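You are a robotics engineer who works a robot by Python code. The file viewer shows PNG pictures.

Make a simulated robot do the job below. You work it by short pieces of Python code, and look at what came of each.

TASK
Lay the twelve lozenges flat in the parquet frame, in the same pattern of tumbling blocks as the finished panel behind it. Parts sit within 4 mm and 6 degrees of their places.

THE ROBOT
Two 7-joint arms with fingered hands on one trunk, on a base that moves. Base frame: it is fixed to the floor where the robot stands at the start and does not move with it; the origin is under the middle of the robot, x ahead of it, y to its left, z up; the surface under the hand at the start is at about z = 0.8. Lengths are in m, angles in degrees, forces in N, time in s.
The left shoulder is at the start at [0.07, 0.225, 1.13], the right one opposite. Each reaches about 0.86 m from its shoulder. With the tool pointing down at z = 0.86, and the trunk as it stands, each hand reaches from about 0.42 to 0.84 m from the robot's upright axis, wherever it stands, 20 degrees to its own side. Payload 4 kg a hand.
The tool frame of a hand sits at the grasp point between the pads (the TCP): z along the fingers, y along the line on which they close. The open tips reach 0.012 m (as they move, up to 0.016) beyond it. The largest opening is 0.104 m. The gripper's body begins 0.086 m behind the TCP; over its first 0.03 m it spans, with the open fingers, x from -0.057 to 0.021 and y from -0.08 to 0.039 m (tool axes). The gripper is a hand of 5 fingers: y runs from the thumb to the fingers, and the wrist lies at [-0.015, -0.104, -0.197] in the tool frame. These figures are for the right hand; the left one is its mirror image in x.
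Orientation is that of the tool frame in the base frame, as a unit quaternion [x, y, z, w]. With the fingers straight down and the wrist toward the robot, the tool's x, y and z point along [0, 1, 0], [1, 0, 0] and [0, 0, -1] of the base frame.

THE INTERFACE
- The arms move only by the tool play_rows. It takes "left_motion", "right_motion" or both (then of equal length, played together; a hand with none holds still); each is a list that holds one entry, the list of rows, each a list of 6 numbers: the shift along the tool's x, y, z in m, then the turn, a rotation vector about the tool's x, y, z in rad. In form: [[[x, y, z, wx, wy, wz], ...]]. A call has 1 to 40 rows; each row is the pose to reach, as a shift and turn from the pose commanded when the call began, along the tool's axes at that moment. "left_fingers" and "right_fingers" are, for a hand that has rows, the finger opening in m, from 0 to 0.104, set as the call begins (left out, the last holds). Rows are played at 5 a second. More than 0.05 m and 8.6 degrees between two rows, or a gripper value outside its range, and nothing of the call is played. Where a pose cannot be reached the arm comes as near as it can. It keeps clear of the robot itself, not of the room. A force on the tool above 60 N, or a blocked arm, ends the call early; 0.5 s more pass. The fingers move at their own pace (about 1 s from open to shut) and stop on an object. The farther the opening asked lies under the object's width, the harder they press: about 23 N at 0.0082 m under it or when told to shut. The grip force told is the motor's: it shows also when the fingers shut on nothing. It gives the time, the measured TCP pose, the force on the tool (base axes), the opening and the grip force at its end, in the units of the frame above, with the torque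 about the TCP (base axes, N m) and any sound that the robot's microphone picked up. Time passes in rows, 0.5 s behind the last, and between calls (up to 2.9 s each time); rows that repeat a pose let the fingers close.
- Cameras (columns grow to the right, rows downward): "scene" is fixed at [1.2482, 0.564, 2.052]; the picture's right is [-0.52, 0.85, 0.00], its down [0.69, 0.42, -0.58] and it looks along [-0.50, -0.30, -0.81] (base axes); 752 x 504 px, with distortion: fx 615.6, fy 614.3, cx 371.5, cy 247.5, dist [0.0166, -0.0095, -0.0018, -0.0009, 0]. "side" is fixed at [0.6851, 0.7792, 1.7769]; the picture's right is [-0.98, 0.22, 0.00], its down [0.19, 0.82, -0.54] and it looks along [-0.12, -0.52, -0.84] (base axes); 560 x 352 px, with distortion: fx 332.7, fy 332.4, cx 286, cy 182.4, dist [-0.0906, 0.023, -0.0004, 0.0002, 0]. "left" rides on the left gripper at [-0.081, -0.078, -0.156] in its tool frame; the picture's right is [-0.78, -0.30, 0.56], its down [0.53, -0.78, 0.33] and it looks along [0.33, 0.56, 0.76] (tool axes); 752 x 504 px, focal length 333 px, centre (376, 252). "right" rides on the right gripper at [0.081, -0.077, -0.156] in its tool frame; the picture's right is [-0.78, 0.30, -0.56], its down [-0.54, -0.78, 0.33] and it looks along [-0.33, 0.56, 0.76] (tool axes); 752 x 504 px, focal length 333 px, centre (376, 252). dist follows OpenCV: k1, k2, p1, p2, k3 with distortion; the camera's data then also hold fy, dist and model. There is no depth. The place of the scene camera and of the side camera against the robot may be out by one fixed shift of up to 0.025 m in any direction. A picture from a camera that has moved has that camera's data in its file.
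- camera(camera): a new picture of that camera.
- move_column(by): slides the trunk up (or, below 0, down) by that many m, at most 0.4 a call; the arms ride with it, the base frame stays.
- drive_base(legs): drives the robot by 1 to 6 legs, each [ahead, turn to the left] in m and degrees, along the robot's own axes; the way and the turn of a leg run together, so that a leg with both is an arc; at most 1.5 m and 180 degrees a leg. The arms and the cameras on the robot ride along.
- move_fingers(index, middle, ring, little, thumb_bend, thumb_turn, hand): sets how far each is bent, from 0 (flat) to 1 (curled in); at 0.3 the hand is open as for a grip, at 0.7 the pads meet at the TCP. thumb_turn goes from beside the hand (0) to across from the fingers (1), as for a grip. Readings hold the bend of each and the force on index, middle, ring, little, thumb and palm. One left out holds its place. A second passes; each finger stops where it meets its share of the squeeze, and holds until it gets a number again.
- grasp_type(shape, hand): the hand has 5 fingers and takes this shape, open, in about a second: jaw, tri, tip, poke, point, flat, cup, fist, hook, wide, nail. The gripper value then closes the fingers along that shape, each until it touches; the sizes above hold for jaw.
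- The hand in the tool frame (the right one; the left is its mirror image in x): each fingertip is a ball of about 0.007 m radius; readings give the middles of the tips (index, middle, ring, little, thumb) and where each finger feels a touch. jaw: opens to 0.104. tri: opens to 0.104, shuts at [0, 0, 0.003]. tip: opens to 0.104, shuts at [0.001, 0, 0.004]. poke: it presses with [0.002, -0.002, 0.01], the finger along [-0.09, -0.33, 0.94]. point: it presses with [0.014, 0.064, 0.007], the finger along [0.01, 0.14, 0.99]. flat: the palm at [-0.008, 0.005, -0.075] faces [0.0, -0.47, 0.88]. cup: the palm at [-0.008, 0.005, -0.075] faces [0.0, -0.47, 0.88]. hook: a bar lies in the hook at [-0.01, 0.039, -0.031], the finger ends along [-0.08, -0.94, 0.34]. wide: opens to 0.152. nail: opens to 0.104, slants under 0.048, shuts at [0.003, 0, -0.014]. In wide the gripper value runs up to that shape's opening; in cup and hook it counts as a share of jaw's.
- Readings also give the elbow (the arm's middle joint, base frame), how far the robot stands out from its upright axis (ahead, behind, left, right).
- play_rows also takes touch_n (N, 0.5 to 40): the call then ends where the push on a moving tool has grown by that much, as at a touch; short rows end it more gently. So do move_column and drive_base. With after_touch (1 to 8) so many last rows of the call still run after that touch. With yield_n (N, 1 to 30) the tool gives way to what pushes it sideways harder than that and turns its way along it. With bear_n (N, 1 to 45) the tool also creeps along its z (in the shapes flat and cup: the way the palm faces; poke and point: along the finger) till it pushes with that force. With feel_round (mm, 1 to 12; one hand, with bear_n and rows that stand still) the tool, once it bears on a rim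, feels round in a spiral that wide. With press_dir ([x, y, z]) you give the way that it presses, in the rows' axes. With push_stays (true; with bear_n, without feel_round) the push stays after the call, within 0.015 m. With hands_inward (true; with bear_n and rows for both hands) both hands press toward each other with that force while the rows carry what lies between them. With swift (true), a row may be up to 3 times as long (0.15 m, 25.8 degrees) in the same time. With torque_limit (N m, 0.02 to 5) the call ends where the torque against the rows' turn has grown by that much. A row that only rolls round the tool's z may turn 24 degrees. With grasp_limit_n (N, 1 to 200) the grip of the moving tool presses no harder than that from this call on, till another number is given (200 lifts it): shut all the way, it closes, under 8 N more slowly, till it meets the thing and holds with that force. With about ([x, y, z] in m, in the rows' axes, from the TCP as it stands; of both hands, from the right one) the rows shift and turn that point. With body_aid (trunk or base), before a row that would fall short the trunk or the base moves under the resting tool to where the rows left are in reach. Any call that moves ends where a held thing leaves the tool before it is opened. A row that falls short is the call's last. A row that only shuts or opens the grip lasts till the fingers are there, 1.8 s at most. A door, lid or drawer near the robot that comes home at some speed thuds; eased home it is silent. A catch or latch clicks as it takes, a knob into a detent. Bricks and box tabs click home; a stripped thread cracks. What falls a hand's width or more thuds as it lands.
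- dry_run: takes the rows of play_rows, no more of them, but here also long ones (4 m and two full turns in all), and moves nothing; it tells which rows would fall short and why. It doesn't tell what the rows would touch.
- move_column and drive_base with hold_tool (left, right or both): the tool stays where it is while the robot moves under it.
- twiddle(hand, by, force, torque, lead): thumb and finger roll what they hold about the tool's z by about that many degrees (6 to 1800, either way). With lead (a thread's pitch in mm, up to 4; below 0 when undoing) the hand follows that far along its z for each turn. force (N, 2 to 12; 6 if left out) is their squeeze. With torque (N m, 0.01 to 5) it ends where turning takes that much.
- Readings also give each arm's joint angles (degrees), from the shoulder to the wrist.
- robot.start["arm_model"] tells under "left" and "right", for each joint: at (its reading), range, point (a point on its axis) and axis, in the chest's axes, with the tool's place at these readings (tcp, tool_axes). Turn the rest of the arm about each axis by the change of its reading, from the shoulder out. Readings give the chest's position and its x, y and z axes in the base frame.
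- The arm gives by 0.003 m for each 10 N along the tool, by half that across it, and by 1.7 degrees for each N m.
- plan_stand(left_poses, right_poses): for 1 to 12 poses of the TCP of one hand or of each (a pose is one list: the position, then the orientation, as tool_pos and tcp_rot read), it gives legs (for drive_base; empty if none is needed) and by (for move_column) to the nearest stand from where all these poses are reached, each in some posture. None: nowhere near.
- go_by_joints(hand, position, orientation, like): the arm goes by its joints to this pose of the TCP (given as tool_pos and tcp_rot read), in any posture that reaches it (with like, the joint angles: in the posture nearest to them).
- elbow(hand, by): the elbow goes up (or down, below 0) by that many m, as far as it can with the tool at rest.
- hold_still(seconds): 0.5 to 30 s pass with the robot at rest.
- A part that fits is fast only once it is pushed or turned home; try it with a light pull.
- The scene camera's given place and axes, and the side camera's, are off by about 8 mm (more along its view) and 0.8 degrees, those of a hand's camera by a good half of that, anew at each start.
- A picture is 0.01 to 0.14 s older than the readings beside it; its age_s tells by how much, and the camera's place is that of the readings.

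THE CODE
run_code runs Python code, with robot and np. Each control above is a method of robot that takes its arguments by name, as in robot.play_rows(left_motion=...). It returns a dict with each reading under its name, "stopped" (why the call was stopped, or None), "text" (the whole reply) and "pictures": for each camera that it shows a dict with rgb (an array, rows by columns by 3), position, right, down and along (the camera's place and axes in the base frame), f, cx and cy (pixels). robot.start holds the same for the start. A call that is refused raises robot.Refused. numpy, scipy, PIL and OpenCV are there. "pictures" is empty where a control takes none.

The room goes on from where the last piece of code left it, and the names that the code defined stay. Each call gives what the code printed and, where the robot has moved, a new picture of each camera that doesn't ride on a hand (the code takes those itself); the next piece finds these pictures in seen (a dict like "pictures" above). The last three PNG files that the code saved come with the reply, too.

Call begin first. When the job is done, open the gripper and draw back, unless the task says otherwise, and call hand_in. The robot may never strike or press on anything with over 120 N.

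Request:
begin()

```text
The code runs in /workdir/runs/start0.
time_s: 0.0
left_tool_pos: [0.4669, 0.2787, 1.0718]
left_tcp_rot: [0.707, 0.707, 0.0, 0.0]
left_wrist_force: [-0.2, -0.7, 0.0]
left_torque: [-0.02, 0.02, -0.02]
left_finger_gap: 0.1038
left_grip_force: 0.0
left_shape: jaw
left_bend: [0.3, 0.3, 0.3, 0.3, 0.3, 0.97]
left_finger forces: [0.1, 0.0, 0.1, 0.0, 0.1, 0.1]
left_fingertips: [[-0.0057, 0.0582, 0.0025], [0.011, 0.0589, 0.0044], [0.0277, 0.0593, 0.0], [0.0431, 0.0578, -0.0194], [0.0008, -0.0592, 0.0018]]
left_joint angles: [65.0, 57.7, -28.8, 125.0, 67.9, -108.2, 47.1]
left_elbow: [0.2428, 0.4971, 1.0694]
right_tool_pos: [0.5738, -0.1549, 1.1032]
right_tcp_rot: [0.707, 0.707, 0.001, 0.0]
right_wrist_force: [1.2, 0.4, 0.2]
right_torque: [-0.01, -0.01, 0.01]
right_finger_gap: 0.1037
right_grip_force: 0.1
right_shape: jaw
right_bend: [0.3, 0.3, 0.3, 0.3, 0.3, 0.97]
right_finger forces: [0.0, 0.0, 0.0, 0.0, 0.0, 0.0]
right_fingertips: [[0.0062, 0.0581, 0.0038], [-0.0116, 0.0596, 0.0043], [-0.0278, 0.059, 0.0002], [-0.0433, 0.0566, -0.0191], [-0.0004, -0.0585, 0.0014]]
right_joint angles: [88.2, 35.2, -56.1, 101.1, -119.3, 103.4, -127.1]
right_elbow: [0.3508, -0.3994, 1.1329]
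trunk travel left (down, up): [-0.625, 0.315]
robot x, y, heading: [0.0002, 0.0008, 0.0]
stands out: [0.65, 0.27, 0.58, 0.48]
chest position: [0.0005, -0.0005, 1.1287]
chest axes: [[1.0, 0.0, -0.0002], [0.0, 1.0, -0.0001], [0.0002, 0.0001, 1.0]]
at 0 s; pictures: scene, side
```

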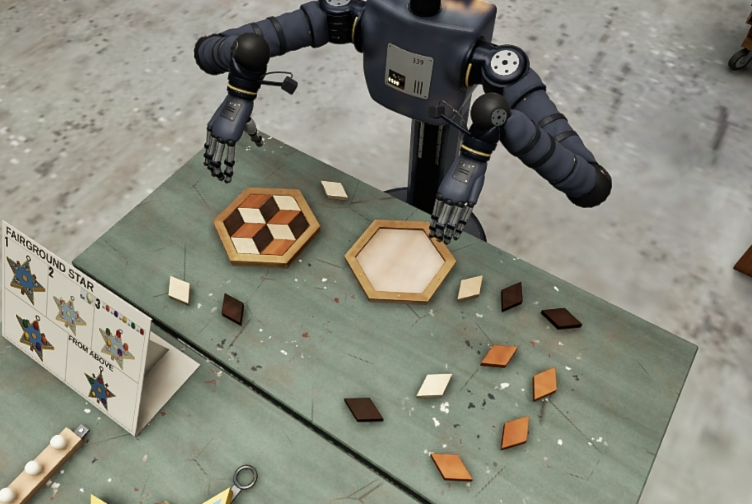

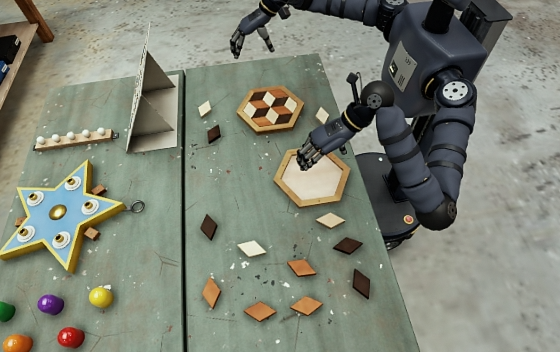

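```python
import cv2
from PIL import Image
print(robot.start.keys())
print(robot.start['arm_model'])
for k,v in robot.start['pictures'].items():
    print(k,{a:b for a,b in v.items() if a!='rgb'})
P={}
for c in ['left','right']:
    r=robot.camera(camera=c)
    p=r['pictures'][c]; P[c]=p
    print({a:b for a,b in p.items() if a!='rgb'})
    Image.fromarray(p['rgb']).save(f'{c}0.png')
s=robot.start['pictures']['scene']['rgb']
Image.fromarray(s[150:504,130:620]).resize((1470,1062),Image.LANCZOS).save('scene0.png')
print(r.keys())
```

```text
dict_keys(['stopped', 'text', 'time_s', 'left_tool_pos', 'left_tcp_rot', 'left_wrist_force', 'left_torque', 'left_finger_gap', 'left_grip_force', 'left_shape', 'left_bend', 'left_finger forces', 'left_fingertips', 'left_joint angles', 'left_elbow', 'right_tool_pos', 'right_tcp_rot', 'right_wrist_force', 'right_torque', 'right_finger_gap', 'right_grip_force', 'right_shape', 'right_bend', 'right_finger forces', 'right_fingertips', 'right_joint angles', 'right_elbow', 'trunk travel left (down, up)', 'robot x, y, heading', 'stands out', 'chest position', 'chest axes', 'pictures', 'arm_model'])
{'left': {'at': [64.96, 57.74, -28.8, 125.02, 67.94, -108.2, 47.1], 'range': [[-66.0, 170.0], [-23.0, 147.0], [-147.0, 147.0], [2.0, 144.0], [-164.0, 164.0], [-115.0, 115.0], [-172.0, 172.0]], 'point': [[0.0698, 0.1549, 0.0001], [0.0698, 0.2249, 0.0001], [0.1177, 0.3086, -0.0223], [0.2442, 0.4989, -0.062], [0.2932, 0.4407, 0.0048], [0.3624, 0.294, 0.1395], [0.3955, 0.294, 0.0955]], 'axis': [[0.0, -1.0, -0.0001], [0.423, -0.0001, 0.9061], [-0.4836, -0.8457, 0.2257], [0.4677, -0.4677, -0.75], [-0.3284, 0.6959, -0.6387], [-0.5849, -0.6808, -0.441], [-0.602, -0.0001, 0.7985]], 'slides': [False, False, False, False, False, False, False], 'tcp': [0.4669,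 0.2791, -0.0578], 'tool_axes': [[-0.0001, 1.0, 0.0], [1.0, 0.0001, 0.0002], [0.0002, 0.0, -1.0]]}, 'right': {'at': [88.17, 35.16, -56.06, 101.05, -119.34, 103.36, -127.1], 'range': [[-66.0, 170.0], [-23.0, 147.0], [-147.0, 147.0], [2.0, 144.0], [-164.0, 164.0], [-115.0, 115.0], [-172.0, 172.0]], 'point': [[0.0698, -0.1551, 0.0001], [0.0698, -0.2251, 0.0001], [0.1507, -0.2821, -0.0025], [0.3493, -0.4016, 0.0023], [0.4, -0.3333, 0.0573], [0.4694, -0.1697, 0.1707], [0.5025, -0.1697, 0.1267]], 'axis': [[0.0, -1.0, -0.0001], [-0.0318, 0.0001, -0.9995], [0.8171, -0.5759, -0.026], [-0.295, -0.4565, 0.8394], [0.3294, 0.776, 0.5379], [-0.6373, 0.6031, -0.4798], [0.6017, 0.0004, -0.7987]], 'slides': [False, False, False, False, False, False, False], 'tcp': [0.5738, -0.1546, -0.0266], 'tool_axes': [[-0.0004, 1.0, 0.0003], [1.0, 0.0004, -0.0001], [-0.0001, 0.0003, -1.0]]}}
scene {'position': array([1.2482, 0.564 , 2.052 ]), 'right': array([-0.519 ,  0.8548,  0.    ]), 'down': array([ 0.6941,  0.4214, -0.5836]), 'along': array([-0.4988, -0.3029, -0.8121]), 'f': 615.6, 'cx': 371.5, 'cy': 247.5, 'fy': 614.3, 'dist': array([ 0.0166, -0.0095, -0.0018, -0.0009,  0.    ]), 'model': 'radial', 'age_s': 0.103}
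right {'position': array([ 0.4963, -0.0733,  1.2595]), 'right': array([ 0.2966, -0.7761,  0.5565]), 'down': array([-0.7768, -0.535 , -0.3322]), 'along': array([ 0.5555, -0.3338, -0.7615]), 'f': 333.2, 'cx': 376.0, 'cy': 252.0, 'age_s': 0.046}
left {'position': array([0.3889, 0.1983, 1.229 ]), 'right': array([-0.296 , -0.7765, -0.5562]), 'down': array([-0.7769,  0.5345, -0.3328]), 'along': array([ 0.5558,  0.3336, -0.7615]), 'f': 333.2, 'cx': 376.0, 'cy': 252.0, 'age_s': 0.043}
side {'position': array([0.6851, 0.7792, 1.7769]), 'right': array([-0.9752,  0.2215,  0.    ]), 'down': array([ 0.187 ,  0.8232, -0.536 ]), 'along': array([-0.1188, -0.5227, -0.8442]), 'f': 332.7, 'cx': 286.0, 'cy': 182.4, 'fy': 332.4, 'dist': array([-0.0906,  0.023 , -0.0004,  0.0002,  0.    ]), 'model': 'radial', 'age_s': 0.072}
{'position': array([0.3889, 0.1983, 1.229 ]), 'right': array([-0.296 , -0.7765, -0.5562]), 'down': array([-0.7769,  0.5345, -0.3328]), 'along': array([ 0.5558,  0.3336, -0.7615]), 'f': 333.2, 'cx': 376.0, 'cy': 252.0, 'age_s': 0.043}
{'position': array([ 0.4963, -0.0733,  1.2595]), 'right': array([ 0.2966, -0.7761,  0.5565]), 'down': array([-0.7768, -0.535 , -0.3322]), 'along': array([ 0.5555, -0.3338, -0.7615]), 'f': 333.2, 'cx': 376.0, 'cy': 252.0, 'age_s': 0.046}
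dict_keys(['stopped', 'text', 'taken', 'pictures'])
at 0 s; pictures: left0.png, right0.png, scene0.png
```

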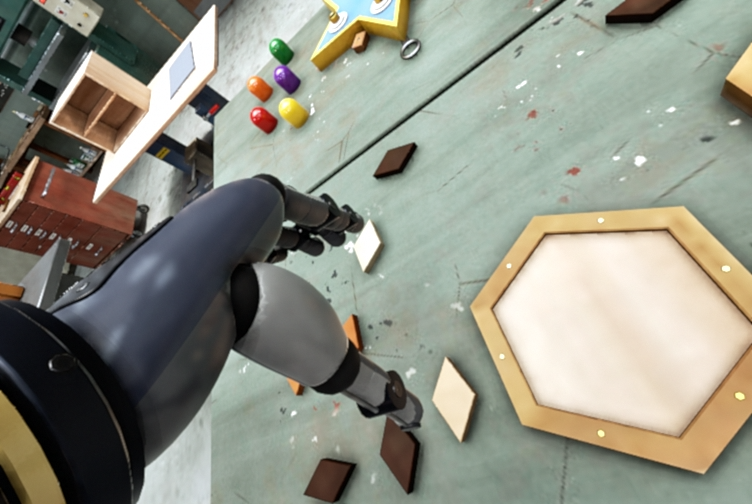

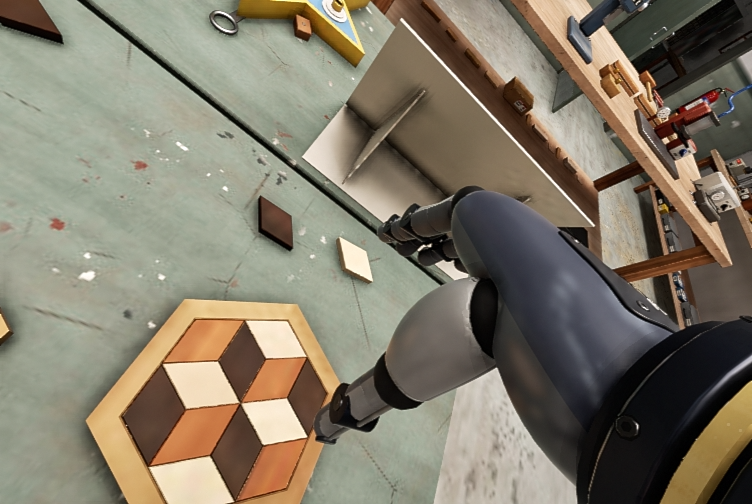

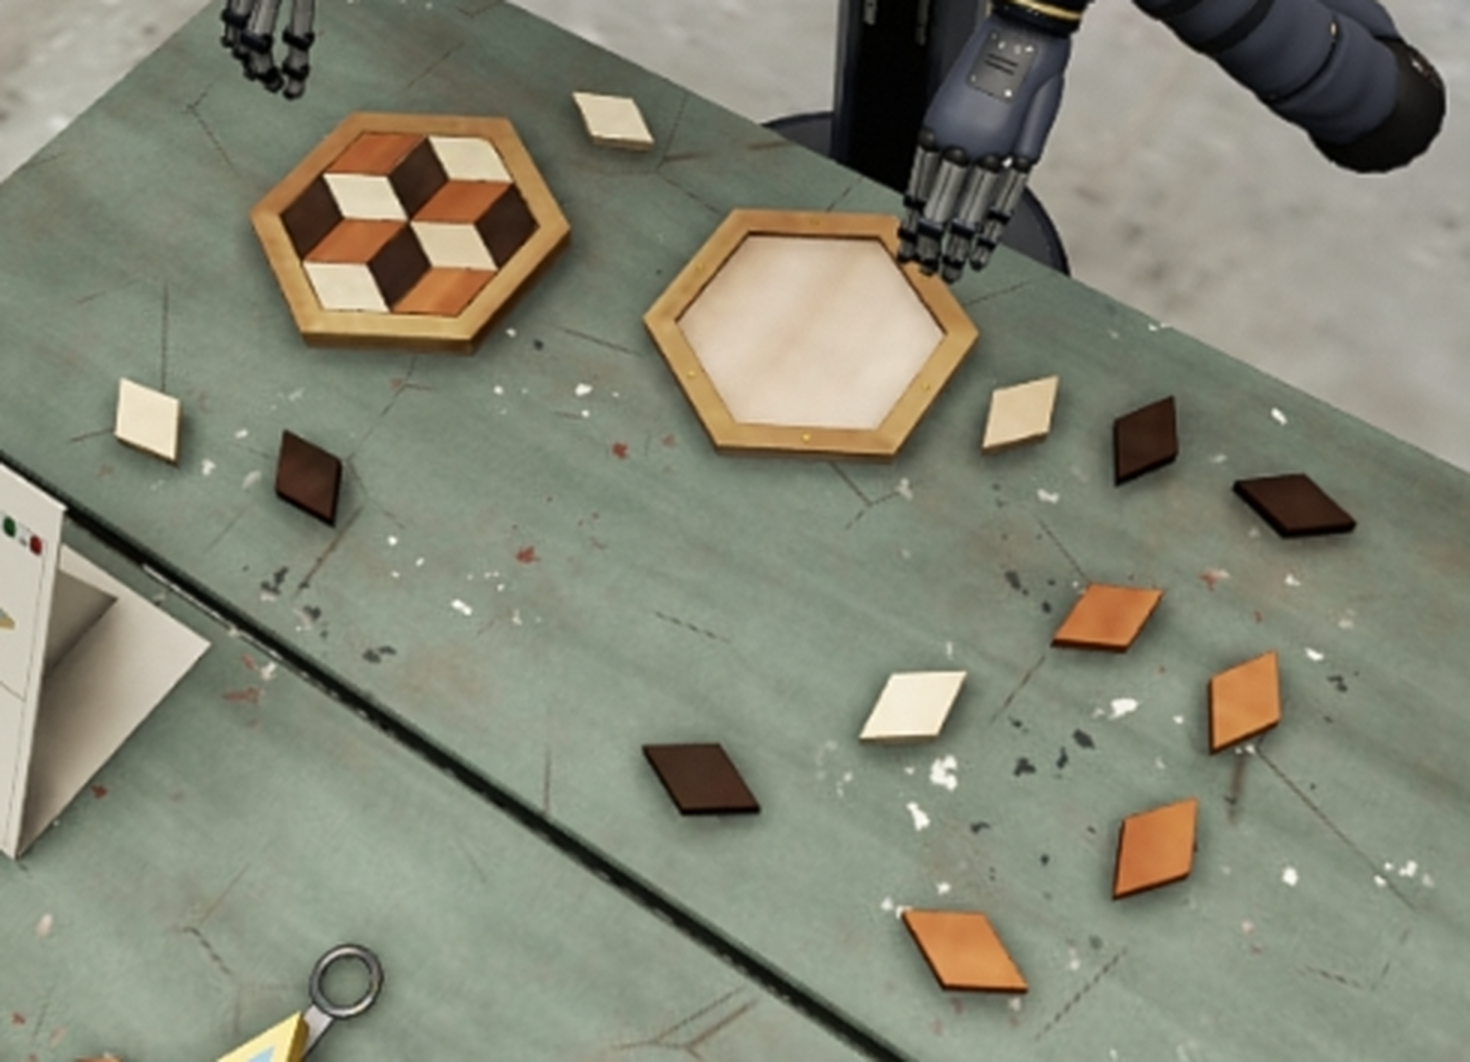

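```python
from scipy.spatial.transform import Rotation as Rot
from PIL import ImageDraw
def camR(p): return np.array([p['right'],p['down'],p['along']]).T
def proj(p,X):
    X=np.asarray(X,float); q=(X-p['position'])@camR(p)
    x=q[...,0]/q[...,2]; y=q[...,1]/q[...,2]
    if 'dist' in p:
        k1,k2,p1,p2,k3=p['dist']; r2=x*x+y*y
        rad=1+k1*r2+k2*r2*r2+k3*r2**3
        x,y=x*rad+2*p1*x*y+p2*(r2+2*x*x), y*rad+p1*(r2+2*y*y)+2*p2*x*y
    u=p['f']*x+p['cx']; v=p.get('fy',p['f'])*y+p['cy']
    u=np.where(q[...,2]>0,u,-1e4)
    return np.stack([u,v],-1)
def ray(p,uv):
    uv=np.asarray(uv,float).reshape(-1,2)
    K=np.array([[p['f'],0,p['cx']],[0,p.get('fy',p['f']),p['cy']],[0,0,1]])
    n=cv2.undistortPoints(uv[:,None,:],K,np.array(p.get('dist',np.zeros(5)),float))[:,0]
    return np.c_[n,np.ones(len(n))]@camR(p).T
def back(p,uv,z):
    d=ray(p,uv); t=(z-p['position'][2])/d[:,2]
    return p['position']+d*t[:,None]
def ortho(p,x0,x1,y0,y1,z,res=0.0005,grid=0.05,name=None):
    # image up = +x, left = +y
    xs=np.arange(x1,x0,-res); ys=np.arange(y1,y0,-res)
    X,Y=np.meshgrid(xs,ys,indexing='ij')
    uv=proj(p,np.stack([X,Y,np.full_like(X,z)],-1)).astype(np.float32)
    im=cv2.remap(p['rgb'],uv[...,0],uv[...,1],cv2.INTER_CUBIC)
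    if grid:
        im=im.copy()
        for x in np.arange(np.ceil(x0/grid)*grid,x1,grid):
            r=int(round((x1-x)/res)); cv2.line(im,(0,r),(12,r),(0,0,255),1); cv2.putText(im,f'{x:.2f}',(14,r+4),0,0.4,(0,0,255),1)
            for y in np.arange(np.ceil(y0/grid)*grid,y1,grid):
                c=int(round((y1-y)/res)); cv2.drawMarker(im,(c,r),(0,0,255),cv2.MARKER_CROSS,7,1)
        for y in np.arange(np.ceil(y0/grid)*grid,y1,grid):
            c=int(round((y1-y)/res)); cv2.putText(im,f'{y:.2f}',(c-14,12),0,0.4,(0,0,255),1)
    if name: Image.fromarray(im).save(name)
    return im
S0=robot.start['pictures']
ortho(S0['scene'],0.2,0.9,-0.4,0.75,0.8,res=0.0008,name='o_scene.png')
ortho(P['left'],0.2,0.9,-0.4,0.75,0.8,res=0.0008,name='o_left.png')
ortho(P['right'],0.2,0.9,-0.4,0.75,0.8,res=0.0008,name='o_right.png');
```

```text
at 0 s; pictures: o_scene.png, o_left.png, o_right.png
```

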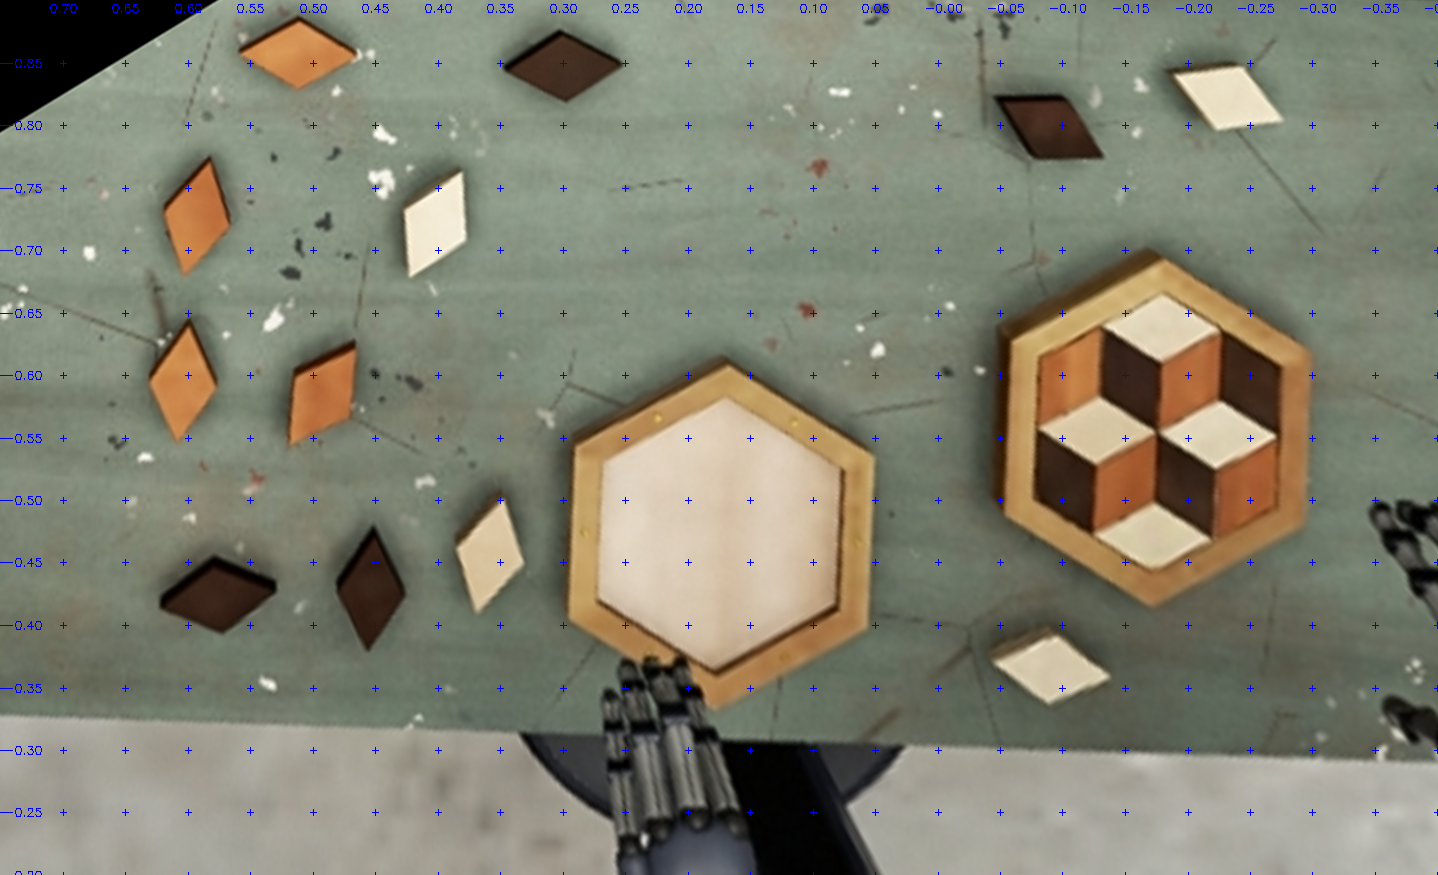

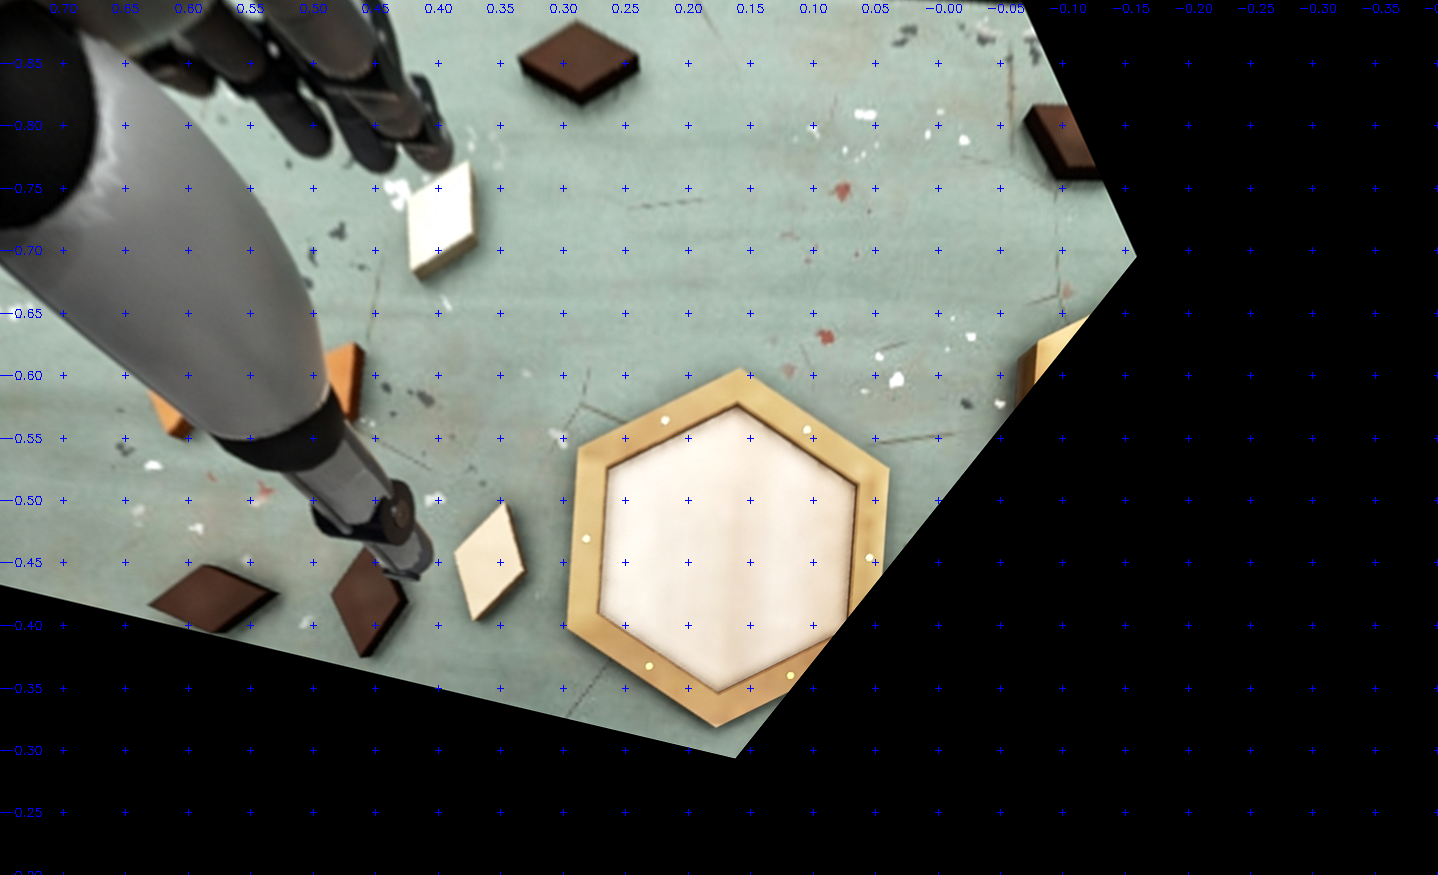

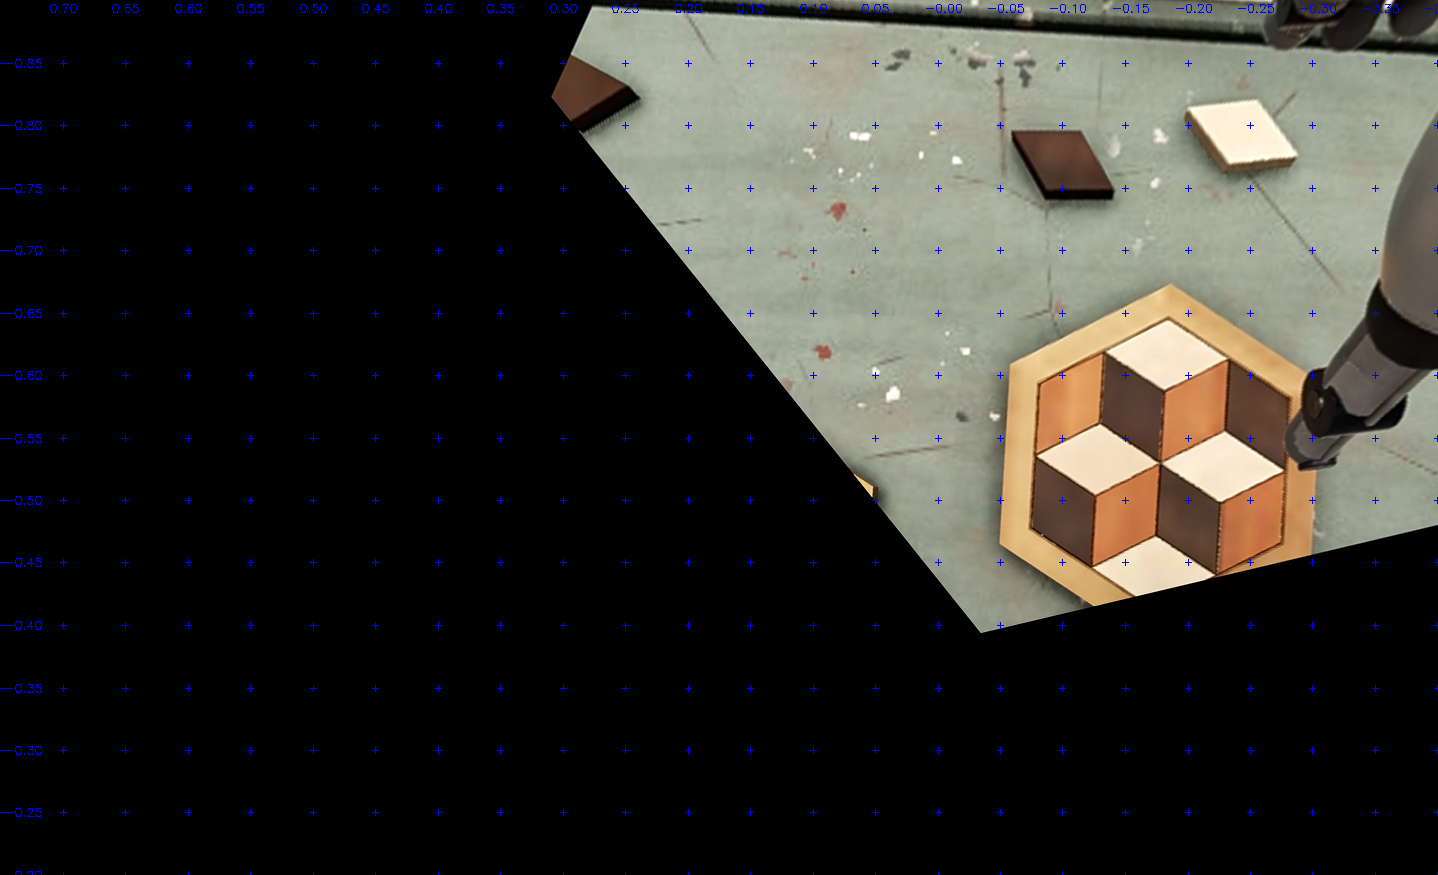

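```python
ST={'r':robot.start}
def upd(r):
    if 'left_tool_pos' in r: ST['r']=r
    return r
def pose(h):
    r=ST['r']; return np.array(r[h+'_tool_pos'],float), Rot.from_quat(r[h+'_tcp_rot'])
R0=Rot.from_matrix(np.array([[0,1,0],[1,0,0],[0,0,-1]]).T)
def Rd(yaw,pitch=0,roll=0):
    # tool down, closing axis (thumb->fingers) at yaw; pitch about tool x, roll about tool y
    return Rot.from_euler('z',yaw,degrees=True)*R0*Rot.from_euler('xy',[pitch,roll],degrees=True)
def rel(p0,r0,p,r):
    return list(r0.inv().apply(np.asarray(p)-p0))+list((r0.inv()*r).as_rotvec())
def dry(h,poses):
    p0,r0=pose(h)
    rows=[rel(p0,r0,p,r) for p,r in poses]
    return robot.dry_run(**{h+'_motion':[rows]})
for yaw in [-90,-30,30]:
  for xy in [(0.38,0.17),(0.46,0.08),(0.55,0.17)]:
    r=dry('left',[((*xy,0.9),Rd(yaw)),((*xy,0.815),Rd(yaw))])
    print(yaw,xy,r['text'])
print(r.keys())
```

```text
-90 (0.38, 0.17) every row is in reach
left fingertips at the last pose, as now bent (base frame): [[0.374, 0.112, 0.812], [0.391, 0.111, 0.811], [0.408, 0.11, 0.815], [0.423, 0.113, 0.834], [0.38, 0.229, 0.813]]
-90 (0.46, 0.08) every row is in reach
left fingertips at the last pose, as now bent (base frame): [[0.454, 0.022, 0.812], [0.471, 0.021, 0.811], [0.488, 0.02, 0.815], [0.503, 0.023, 0.834], [0.46, 0.139, 0.813]]
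-90 (0.55, 0.17) every row is in reach
left fingertips at the last pose, as now bent (base frame): [[0.544, 0.112, 0.812], [0.561, 0.111, 0.811], [0.578, 0.11, 0.815], [0.593, 0.113, 0.834], [0.55, 0.229, 0.813]]
-30 (0.38, 0.17) left hand would fall short: row 1 (row 1: joint 4 at its end (1 is at the shoulder); short by 0.031 m and 4.0 degrees; another posture of the arm reaches the last pose; with body_aid the robot looks for a place from which the rows are in reach)
left fingertips at the last pose, as now bent (base frame): [[0.427, 0.136, 0.812], [0.437, 0.15, 0.811], [0.446, 0.165, 0.815], [0.451, 0.179, 0.834], [0.329, 0.2, 0.813]]
-30 (0.46, 0.08) every row is in reach
left fingertips at the last pose, as now bent (base frame): [[0.507, 0.046, 0.812], [0.517, 0.06, 0.811], [0.526, 0.075, 0.815], [0.531, 0.089, 0.834], [0.409, 0.11, 0.813]]
-30 (0.55, 0.17) every row is in reach
left fingertips at the last pose, as now bent (base frame): [[0.597, 0.136, 0.812], [0.607, 0.15, 0.811], [0.616, 0.165, 0.815], [0.621, 0.179, 0.834], [0.499, 0.2, 0.813]]
30 (0.38, 0.17) left hand would fall short: row 1 (row 1: joint 4 at its end (1 is at the shoulder); short by 0.047 m and 6.0 degrees; another posture of the arm reaches the last pose; with body_aid the robot looks for a place from which the rows are in reach)
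left fingertips at the last pose, as now bent (base frame): [[0.433, 0.194, 0.812], [0.426, 0.209, 0.811], [0.418, 0.225, 0.815], [0.408, 0.236, 0.834], [0.329, 0.141, 0.813]]
30 (0.46, 0.08) every row is in reach
left fingertips at the last pose, as now bent (base frame): [[0.513, 0.104, 0.812], [0.506, 0.119, 0.811], [0.498, 0.135, 0.815], [0.488, 0.146, 0.834], [0.409, 0.051, 0.813]]
30 (0.55, 0.17) every row is in reach
left fingertips at the last pose, as now bent (base frame): [[0.603, 0.194, 0.812], [0.596, 0.209, 0.811], [0.588, 0.225, 0.815], [0.578, 0.236, 0.834], [0.499, 0.141, 0.813]]
dict_keys(['stopped', 'text', 'every row is in reach', 'left fingertips at the last pose, as now bent (base frame)', 'pictures'])
at 0 s; pictures: scene, side
```

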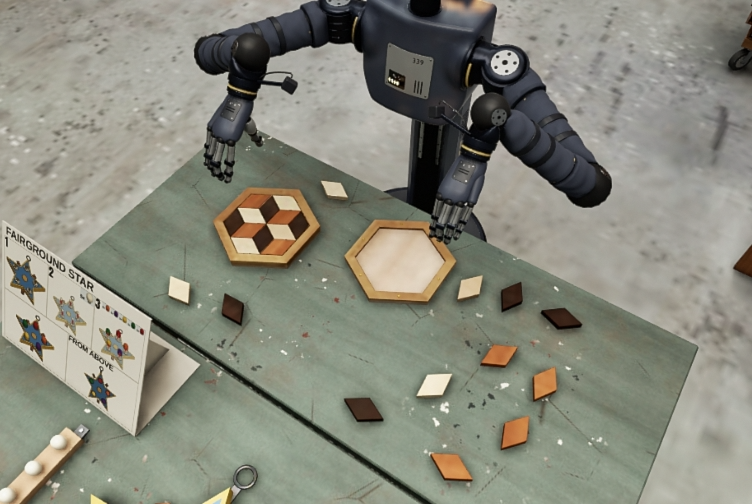

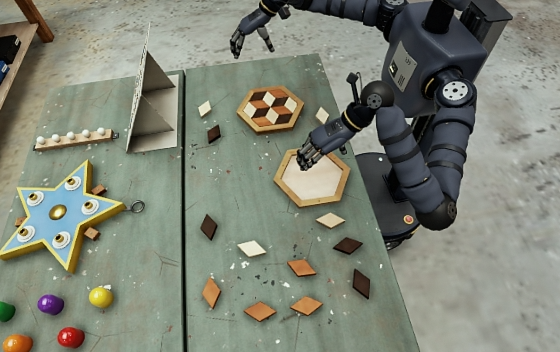

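```python
CMD={h:pose(h) for h in ['left','right']}
LOG=[]
def resync(h): CMD[h]=pose(h)
def yawof(r):
    y=r.apply([0,1,0]); return np.degrees(np.arctan2(y[1],y[0]))
def show(h,r=None):
    r=r or ST['r']; p,R=pose(h)
    e=(R*CMD[h][1].inv()).as_rotvec(degrees=True)
    print(f"t={r['time_s']} {h} pos",np.round(p,4),'err mm',np.round((p-CMD[h][0])*1000,1),'deg',np.round(e,2),'F',r[h+'_wrist_force'],'gap',r[h+'_finger_gap'],'grip',r[h+'_grip_force'],'stop',r['stopped'])
def path(p0,r0,p1,r1,step=0.035,ang=7.0,ease=True,nmin=1):
    dp=np.asarray(p1,float)-p0; rv=(r0.inv()*r1).as_rotvec()
    k=1.5 if ease else 1
    n=max(nmin,int(np.ceil(max(np.linalg.norm(dp)/step*k,np.degrees(np.linalg.norm(rv))/ang*k)-1e-9)))
    out=[]
    for i in range(1,n+1):
        t=i/n
        if ease: t=t*t*(3-2*t)
        out.append((p0+dp*t,r0*Rot.from_rotvec(rv*t)))
    return out
def play(h,poses,fingers=None,quiet=False,**kw):
    r=None
    for i in range(0,len(poses),40):
        ch=poses[i:i+40]; p0,r0=CMD[h]
        a={h+'_motion':[[rel(p0,r0,p,R) for p,R in ch]]}
        if fingers is not None and i==0: a[h+'_fingers']=fingers
        r=upd(robot.play_rows(**a,**kw))
        CMD[h]=(np.array(ch[-1][0],float),ch[-1][1])
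        p,R=pose(h)
        bad=np.linalg.norm(p-CMD[h][0])>0.004 or (R*CMD[h][1].inv()).magnitude()>0.04
        LOG.append((h,CMD[h],(p,R),r['stopped']))
        if not quiet or r['stopped'] or bad: show(h,r)
        if r['stopped'] or bad or 'bear_n' in kw:
            resync(h)
            if r['stopped'] or bad:
                if bad and not r['stopped']: print('OFF:',r['text'][:400].split('time_s')[0])
                break
    return r
def move(h,p,R=None,step=0.045,ang=8.0,ease=True,hold=0,nmin=1,**kw):
    p0,r0=CMD[h]; R=r0 if R is None else R
    ps=path(p0,r0,p,R,step,ang,ease,nmin); ps+= [ps[-1]]*hold
    return play(h,ps,**kw)
def column(by):
    r=upd(robot.move_column(by=by))
    for h in CMD: CMD[h]=(CMD[h][0]+[0,0,by],CMD[h][1])
    show('left');show('right'); print(r['chest position'])
VIEWS=[]
def snap(h,name=None):
    p=dict(robot.camera(camera=h)['pictures'][h])
    if h in CMD:
        p['hand']=h; p['cmd']=CMD[h]; p['meas']=pose(h); p['tips']=np.array(ST['r'][h+'_fingertips'])
    VIEWS.append(p)
    if name: Image.fromarray(p['rgb']).save(name)
    return p
column(0.10)
r=move('left',(0.46,0.25,1.02),Rd(-30),hold=2)
print(r['text'])
snap('left','a.png')
r=move('left',(0.50,0.22,0.96),Rd(-60),hold=2)
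snap('left','b.png');
```

```text
t=1.8 left pos [0.4674 0.2783 1.1707] err mm [ 0.5 -0.4 -1.1] deg [0. 0. 0.] F [-0.5, 0.6, 0.7] gap 0.1038 grip 0.2 stop None
t=1.8 right pos [ 0.5727 -0.1542  1.2018] err mm [-1.1  0.7 -1.4] deg [0.   0.16 0.  ] F [0.3, -0.3, -0.4] gap 0.1037 grip 0.1 stop None
[0.0006, -0.0005, 1.2327]
t=3.6 left pos [0.4605 0.2503 1.021 ] err mm [0.5 0.3 1. ] deg [0.1  0.06 0.1 ] F [-0.3, 0.1, -0.4] gap 0.1038 grip 0.0 stop None
time_s: 3.6
left_tool_pos: [0.4605, 0.2503, 1.021]
left_tcp_rot: [0.866, 0.501, 0.0, -0.001]
left_wrist_force: [-0.3, 0.1, -0.4]
left_mean force: [-0.58, -0.2, 0.02]
left_torque: [0.0, -0.01, -0.01]
left_finger_gap: 0.1038
left_grip_force: 0.0
left_shape: jaw
left_bend: [0.3, 0.3, 0.3, 0.3, 0.3, 0.97]
left_finger forces: [0.0, 0.0, 0.0, 0.1, 0.1, 0.0]
left_fingertips: [[-0.0057, 0.0582, 0.0025], [0.011, 0.0589, 0.0044], [0.0277, 0.0593, 0.0], [0.0431, 0.0578, -0.0194], [0.0008, -0.0592, 0.0018]]
left_joint angles: [38.5, 68.0, -33.2, 127.2, 68.5, -71.1, 19.4]
left_elbow: [0.1688, 0.5262, 1.1333]
right_tool_pos: [0.5734, -0.1558, 1.2028]
right_tcp_rot: [0.707, 0.707, 0.001, 0.0]
right_wrist_force: [0.1, -0.8, -0.7]
right_mean force: [0.13, 0.2, 0.12]
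right_torque: [0.02, 0.01, -0.02]
right_finger_gap: 0.1037
right_grip_force: 0.1
right_shape: jaw
right_bend: [0.3, 0.3, 0.3, 0.3, 0.3, 0.97]
right_finger forces: [0.0, 0.0, 0.0, 0.1, 0.1, 0.0]
right_fingertips: [[0.0062, 0.0581, 0.0038], [-0.0116, 0.0596, 0.0043], [-0.0278, 0.059, 0.0002], [-0.0433, 0.0566, -0.0191], [-0.0004, -0.0585, 0.0014]]
right_joint angles: [88.0, 35.1, -55.9, 101.1, -119.4, 103.4, -127.1]
right_elbow: [0.3522, -0.3995, 1.2308]
left joints allow a turn about the tool's z of: [200.0, -130.0]
trunk travel left (down, up): [-0.725, 0.215]
robot x, y, heading: [0.0002, 0.0008, 0.0]
stands out: [0.65, 0.27, 0.605, 0.48]
chest position: [-0.0008, 0.0011, 1.2299]
chest axes: [[1.0, 0.0, -0.0001], [0.0, 1.0, 0.0], [0.0001, 0.0, 1.0]]
t=5.6 left pos [0.5009 0.2207 0.9604] err mm [0.9 0.7 0.4] deg [ 0.11  0.03 -0.2 ] F [1.0, 0.1, -0.2] gap 0.1038 grip 0.0 stop None
at 6 s; pictures: scene, side, a.png, b.png
```

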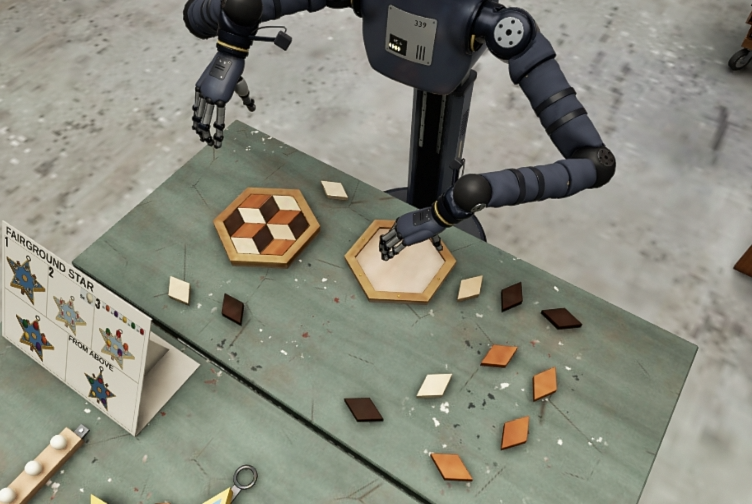

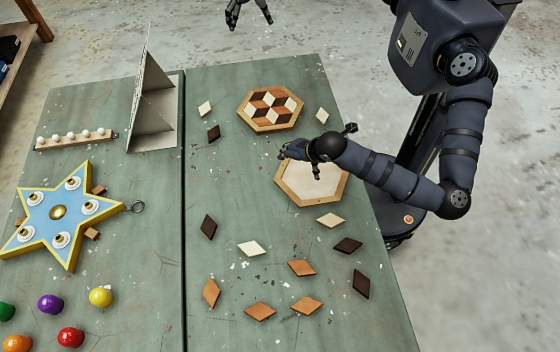

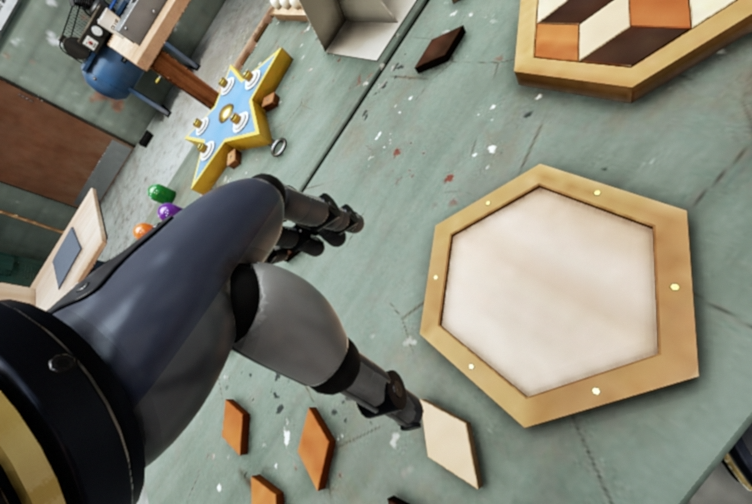

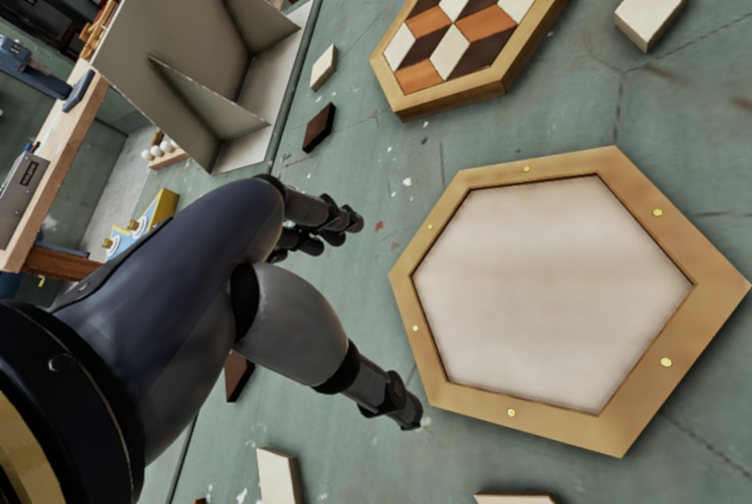

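```python
CAM0={'left':(np.array([-0.081,-0.078,-0.156]),None),'right':(np.array([0.081,-0.077,-0.156]),None)}
for h in CAM0:
    p=P[h]; tp,tr=np.array(robot.start[h+'_tool_pos']),Rot.from_quat(robot.start[h+'_tcp_rot'])
    CAM0[h]=(tr.inv().apply(p['position']-tp), tr.inv()*Rot.from_matrix(camR(p)))
    print(CAM0[h][0],CAM0[h][1].as_matrix().T)
def lookpose(h,X,R,uv,dist):
    # tool position so that X appears at uv at distance dist
    c,Rc=CAM0[h]; d=np.array([(uv[0]-376)/333.2,(uv[1]-252)/333.2,1]); d/=np.linalg.norm(d)
    return np.asarray(X)-R.apply(c+Rc.apply(d*dist))
FC=np.array([0.46,0.17,0.805])
cands=[(Rd(-90),(540,250),0.33),(Rd(-110,-10,0),(530,250),0.36),(Rd(-60,20,0),(520,200),0.36),(Rd(-30,20,15),(540,280),0.36),(Rd(-30,20,-15),(500,170),0.38),(Rd(0,20,0),(550,250),0.34),(Rd(30,20,0),(550,250),0.36),(Rd(0,0,0),(560,300),0.36)]
for R,uv,d in cands:
    p=lookpose('left',FC,R,uv,d)
    print(np.round(p,3),np.round(R.apply([0,0,1]),2),dry('left',[(p,R)])['text'].split('\n')[0])
```

```text
[-0.0804 -0.078  -0.1572] [[-0.77653373 -0.29599752  0.55622013]
 [ 0.53451581 -0.77687047  0.33281395]
 [ 0.33359889  0.55574971  0.76148148]]
[ 0.08182107 -0.07727893 -0.15629389] [[-0.7753208   0.29735359 -0.55718802]
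 [-0.53548289 -0.77727174  0.33031306]
 [-0.33486673  0.55446324  0.76186271]]
[0.556 0.215 0.954] [ 0.  0. -1.] every row is in reach
[0.575 0.224 0.967] [-0.06 -0.16 -0.98] every row is in reach
[0.532 0.261 0.984] [-0.17  0.3  -0.94] every row is in reach
[0.503 0.181 1.005] [-0.17  0.38 -0.91] every row is in reach
[0.466 0.347 0.96 ] [-0.42 -0.04 -0.91] every row is in reach
[0.473 0.273 0.97 ] [-0.34  0.   -0.94] every row is in reach
[0.419 0.267 0.99 ] [-0.3  -0.17 -0.94] every row is in reach
[0.45  0.256 0.997] [ 0.  0. -1.] every row is in reach
at 6 s; pictures: scene, side
```

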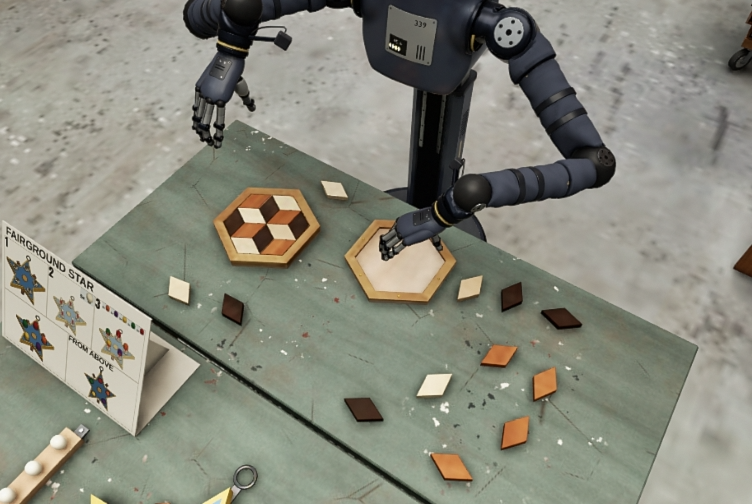

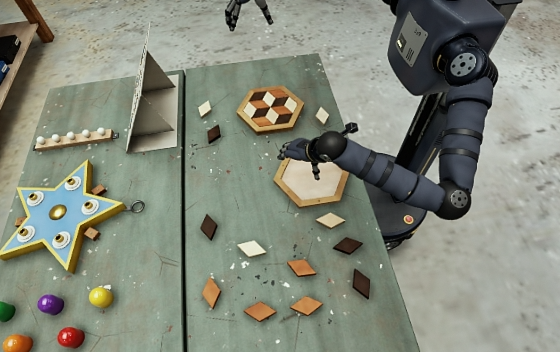

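```python
for R,uv,d in cands:
    p=lookpose('left',FC,R,uv,d)
    move('left',p,R,hold=2); snap('left')
def sheet(ims,name,cols=3,sc=0.66):
    ims=[cv2.resize(i,None,fx=sc,fy=sc,interpolation=cv2.INTER_AREA) for i in ims]
    while len(ims)%cols: ims.append(np.zeros_like(ims[0]))
    Image.fromarray(np.vstack([np.hstack(ims[i:i+cols]) for i in range(0,len(ims),cols)])).save(name)
sheet([v['rgb'] for v in VIEWS[2:]],'a.png')
for v in VIEWS:
    a=v['cmd'][1].inv().apply(v['position']-v['cmd'][0]); b=v['meas'][1].inv().apply(v['position']-v['meas'][0])
    ra=(v['cmd'][1]*CAM0['left'][1]).inv()*Rot.from_matrix(camR(v)); rb=(v['meas'][1]*CAM0['left'][1]).inv()*Rot.from_matrix(camR(v))
    print(np.round(a*1000,1),np.round(b*1000,1),np.round(ra.as_rotvec(degrees=True),2),np.round(rb.as_rotvec(degrees=True),2))
```

```text
t=7.3 left pos [0.5558 0.2131 0.9541] err mm [ 0.1 -1.7  0.4] deg [ 0.    0.   -0.23] F [0.6, 0.3, 0.5] gap 0.1038 grip 0.0 stop None
t=8.8 left pos [0.5735 0.2238 0.9665] err mm [-1.6  0.  -0.3] deg [-0.11  0.12 -0.01] F [0.4, -0.4, -0.5] gap 0.1038 grip 0.1 stop None
t=11.6 left pos [0.5341 0.2617 0.9861] err mm [1.8 0.3 2.1] deg [ 0.28 -0.04 -0.01] F [-0.1, 0.1, -0.1] gap 0.1038 grip 0.0 stop None
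t=13.5 left pos [0.5037 0.1816 1.0066] err mm [0.3 1.1 1.4] deg [-0.05 -0.03  0.13] F [-0.3, 0.8, -0.9] gap 0.1038 grip 0.1 stop None
t=15.4 left pos [0.4688 0.3466 0.9596] err mm [ 2.6  0.  -0.6] deg [-0.1   0.01  0.06] F [-1.1, -0.1, 0.1] gap 0.1038 grip 0.1 stop None
t=17.3 left pos [0.4722 0.2735 0.9692] err mm [-0.6  0.5 -0.6] deg [-0.08 -0.38  0.01] F [0.3, -0.5, 0.4] gap 0.1038 grip 0.1 stop None
t=19.1 left pos [0.4174 0.2668 0.9896] err mm [-1.2  0.2 -0.1] deg [-0.1  -0.04  0.07] F [0.4, -0.6, -0.1] gap 0.1038 grip 0.0 stop None
t=21.1 left pos [0.4497 0.2564 0.9958] err mm [-0.6  0.3 -1.1] deg [-0.  0.  0.] F [-0.3, -0.7, -0.7] gap 0.1038 grip 0.0 stop None
[ -81.   -77.  -156.8] [ -81.2  -77.7 -155.7] [-0.18 -0.17 -0.07] [-0.03 -0.15 -0.06]
[ -79.6  -78.5 -156.5] [ -80.9  -78.4 -156. ] [-0.02  0.05  0.23] [-0.04 -0.05  0.02]
[ -81.8  -76.8 -158.1] [ -82.2  -78.2 -157.7] [ 0.12 -0.09  0.26] [-0.01 -0.17  0.09]
[ -82.1  -77.6 -155.2] [ -80.8  -77.7 -155.7] [ 0.2  -0.11  0.03] [ 0.06 -0.09  0.12]
[ -79.4  -77.1 -157.7] [ -80.6  -77.6 -155.5] [-0.23 -0.05  0.11] [ 0.02 -0.03 -0.02]
[ -80.4  -78.6 -156.2] [ -81.8  -78.1 -155.2] [-0.15 -0.04 -0.03] [-0.11 -0.05  0.11]
[ -79.6  -76.  -157.6] [ -81.2  -78.  -157. ] [0.02 0.04 0.02] [-0.05 -0.    0.11]
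[ -80.3  -78.8 -155.4] [ -81.   -77.4 -156.6] [ 0.35 -0.17 -0.04] [ 0.02 -0.03  0.12]
[ -80.5  -78.7 -156.6] [ -81.6  -77.9 -156.8] [-0.05  0.12 -0.03] [-0.06  0.03  0.05]
[ -81.3  -78.7 -155.2] [ -81.6  -78.1 -156.3] [0.06 0.   0.03] [0.06 0.   0.03]
at 21 s; pictures: scene, side, a.png
```

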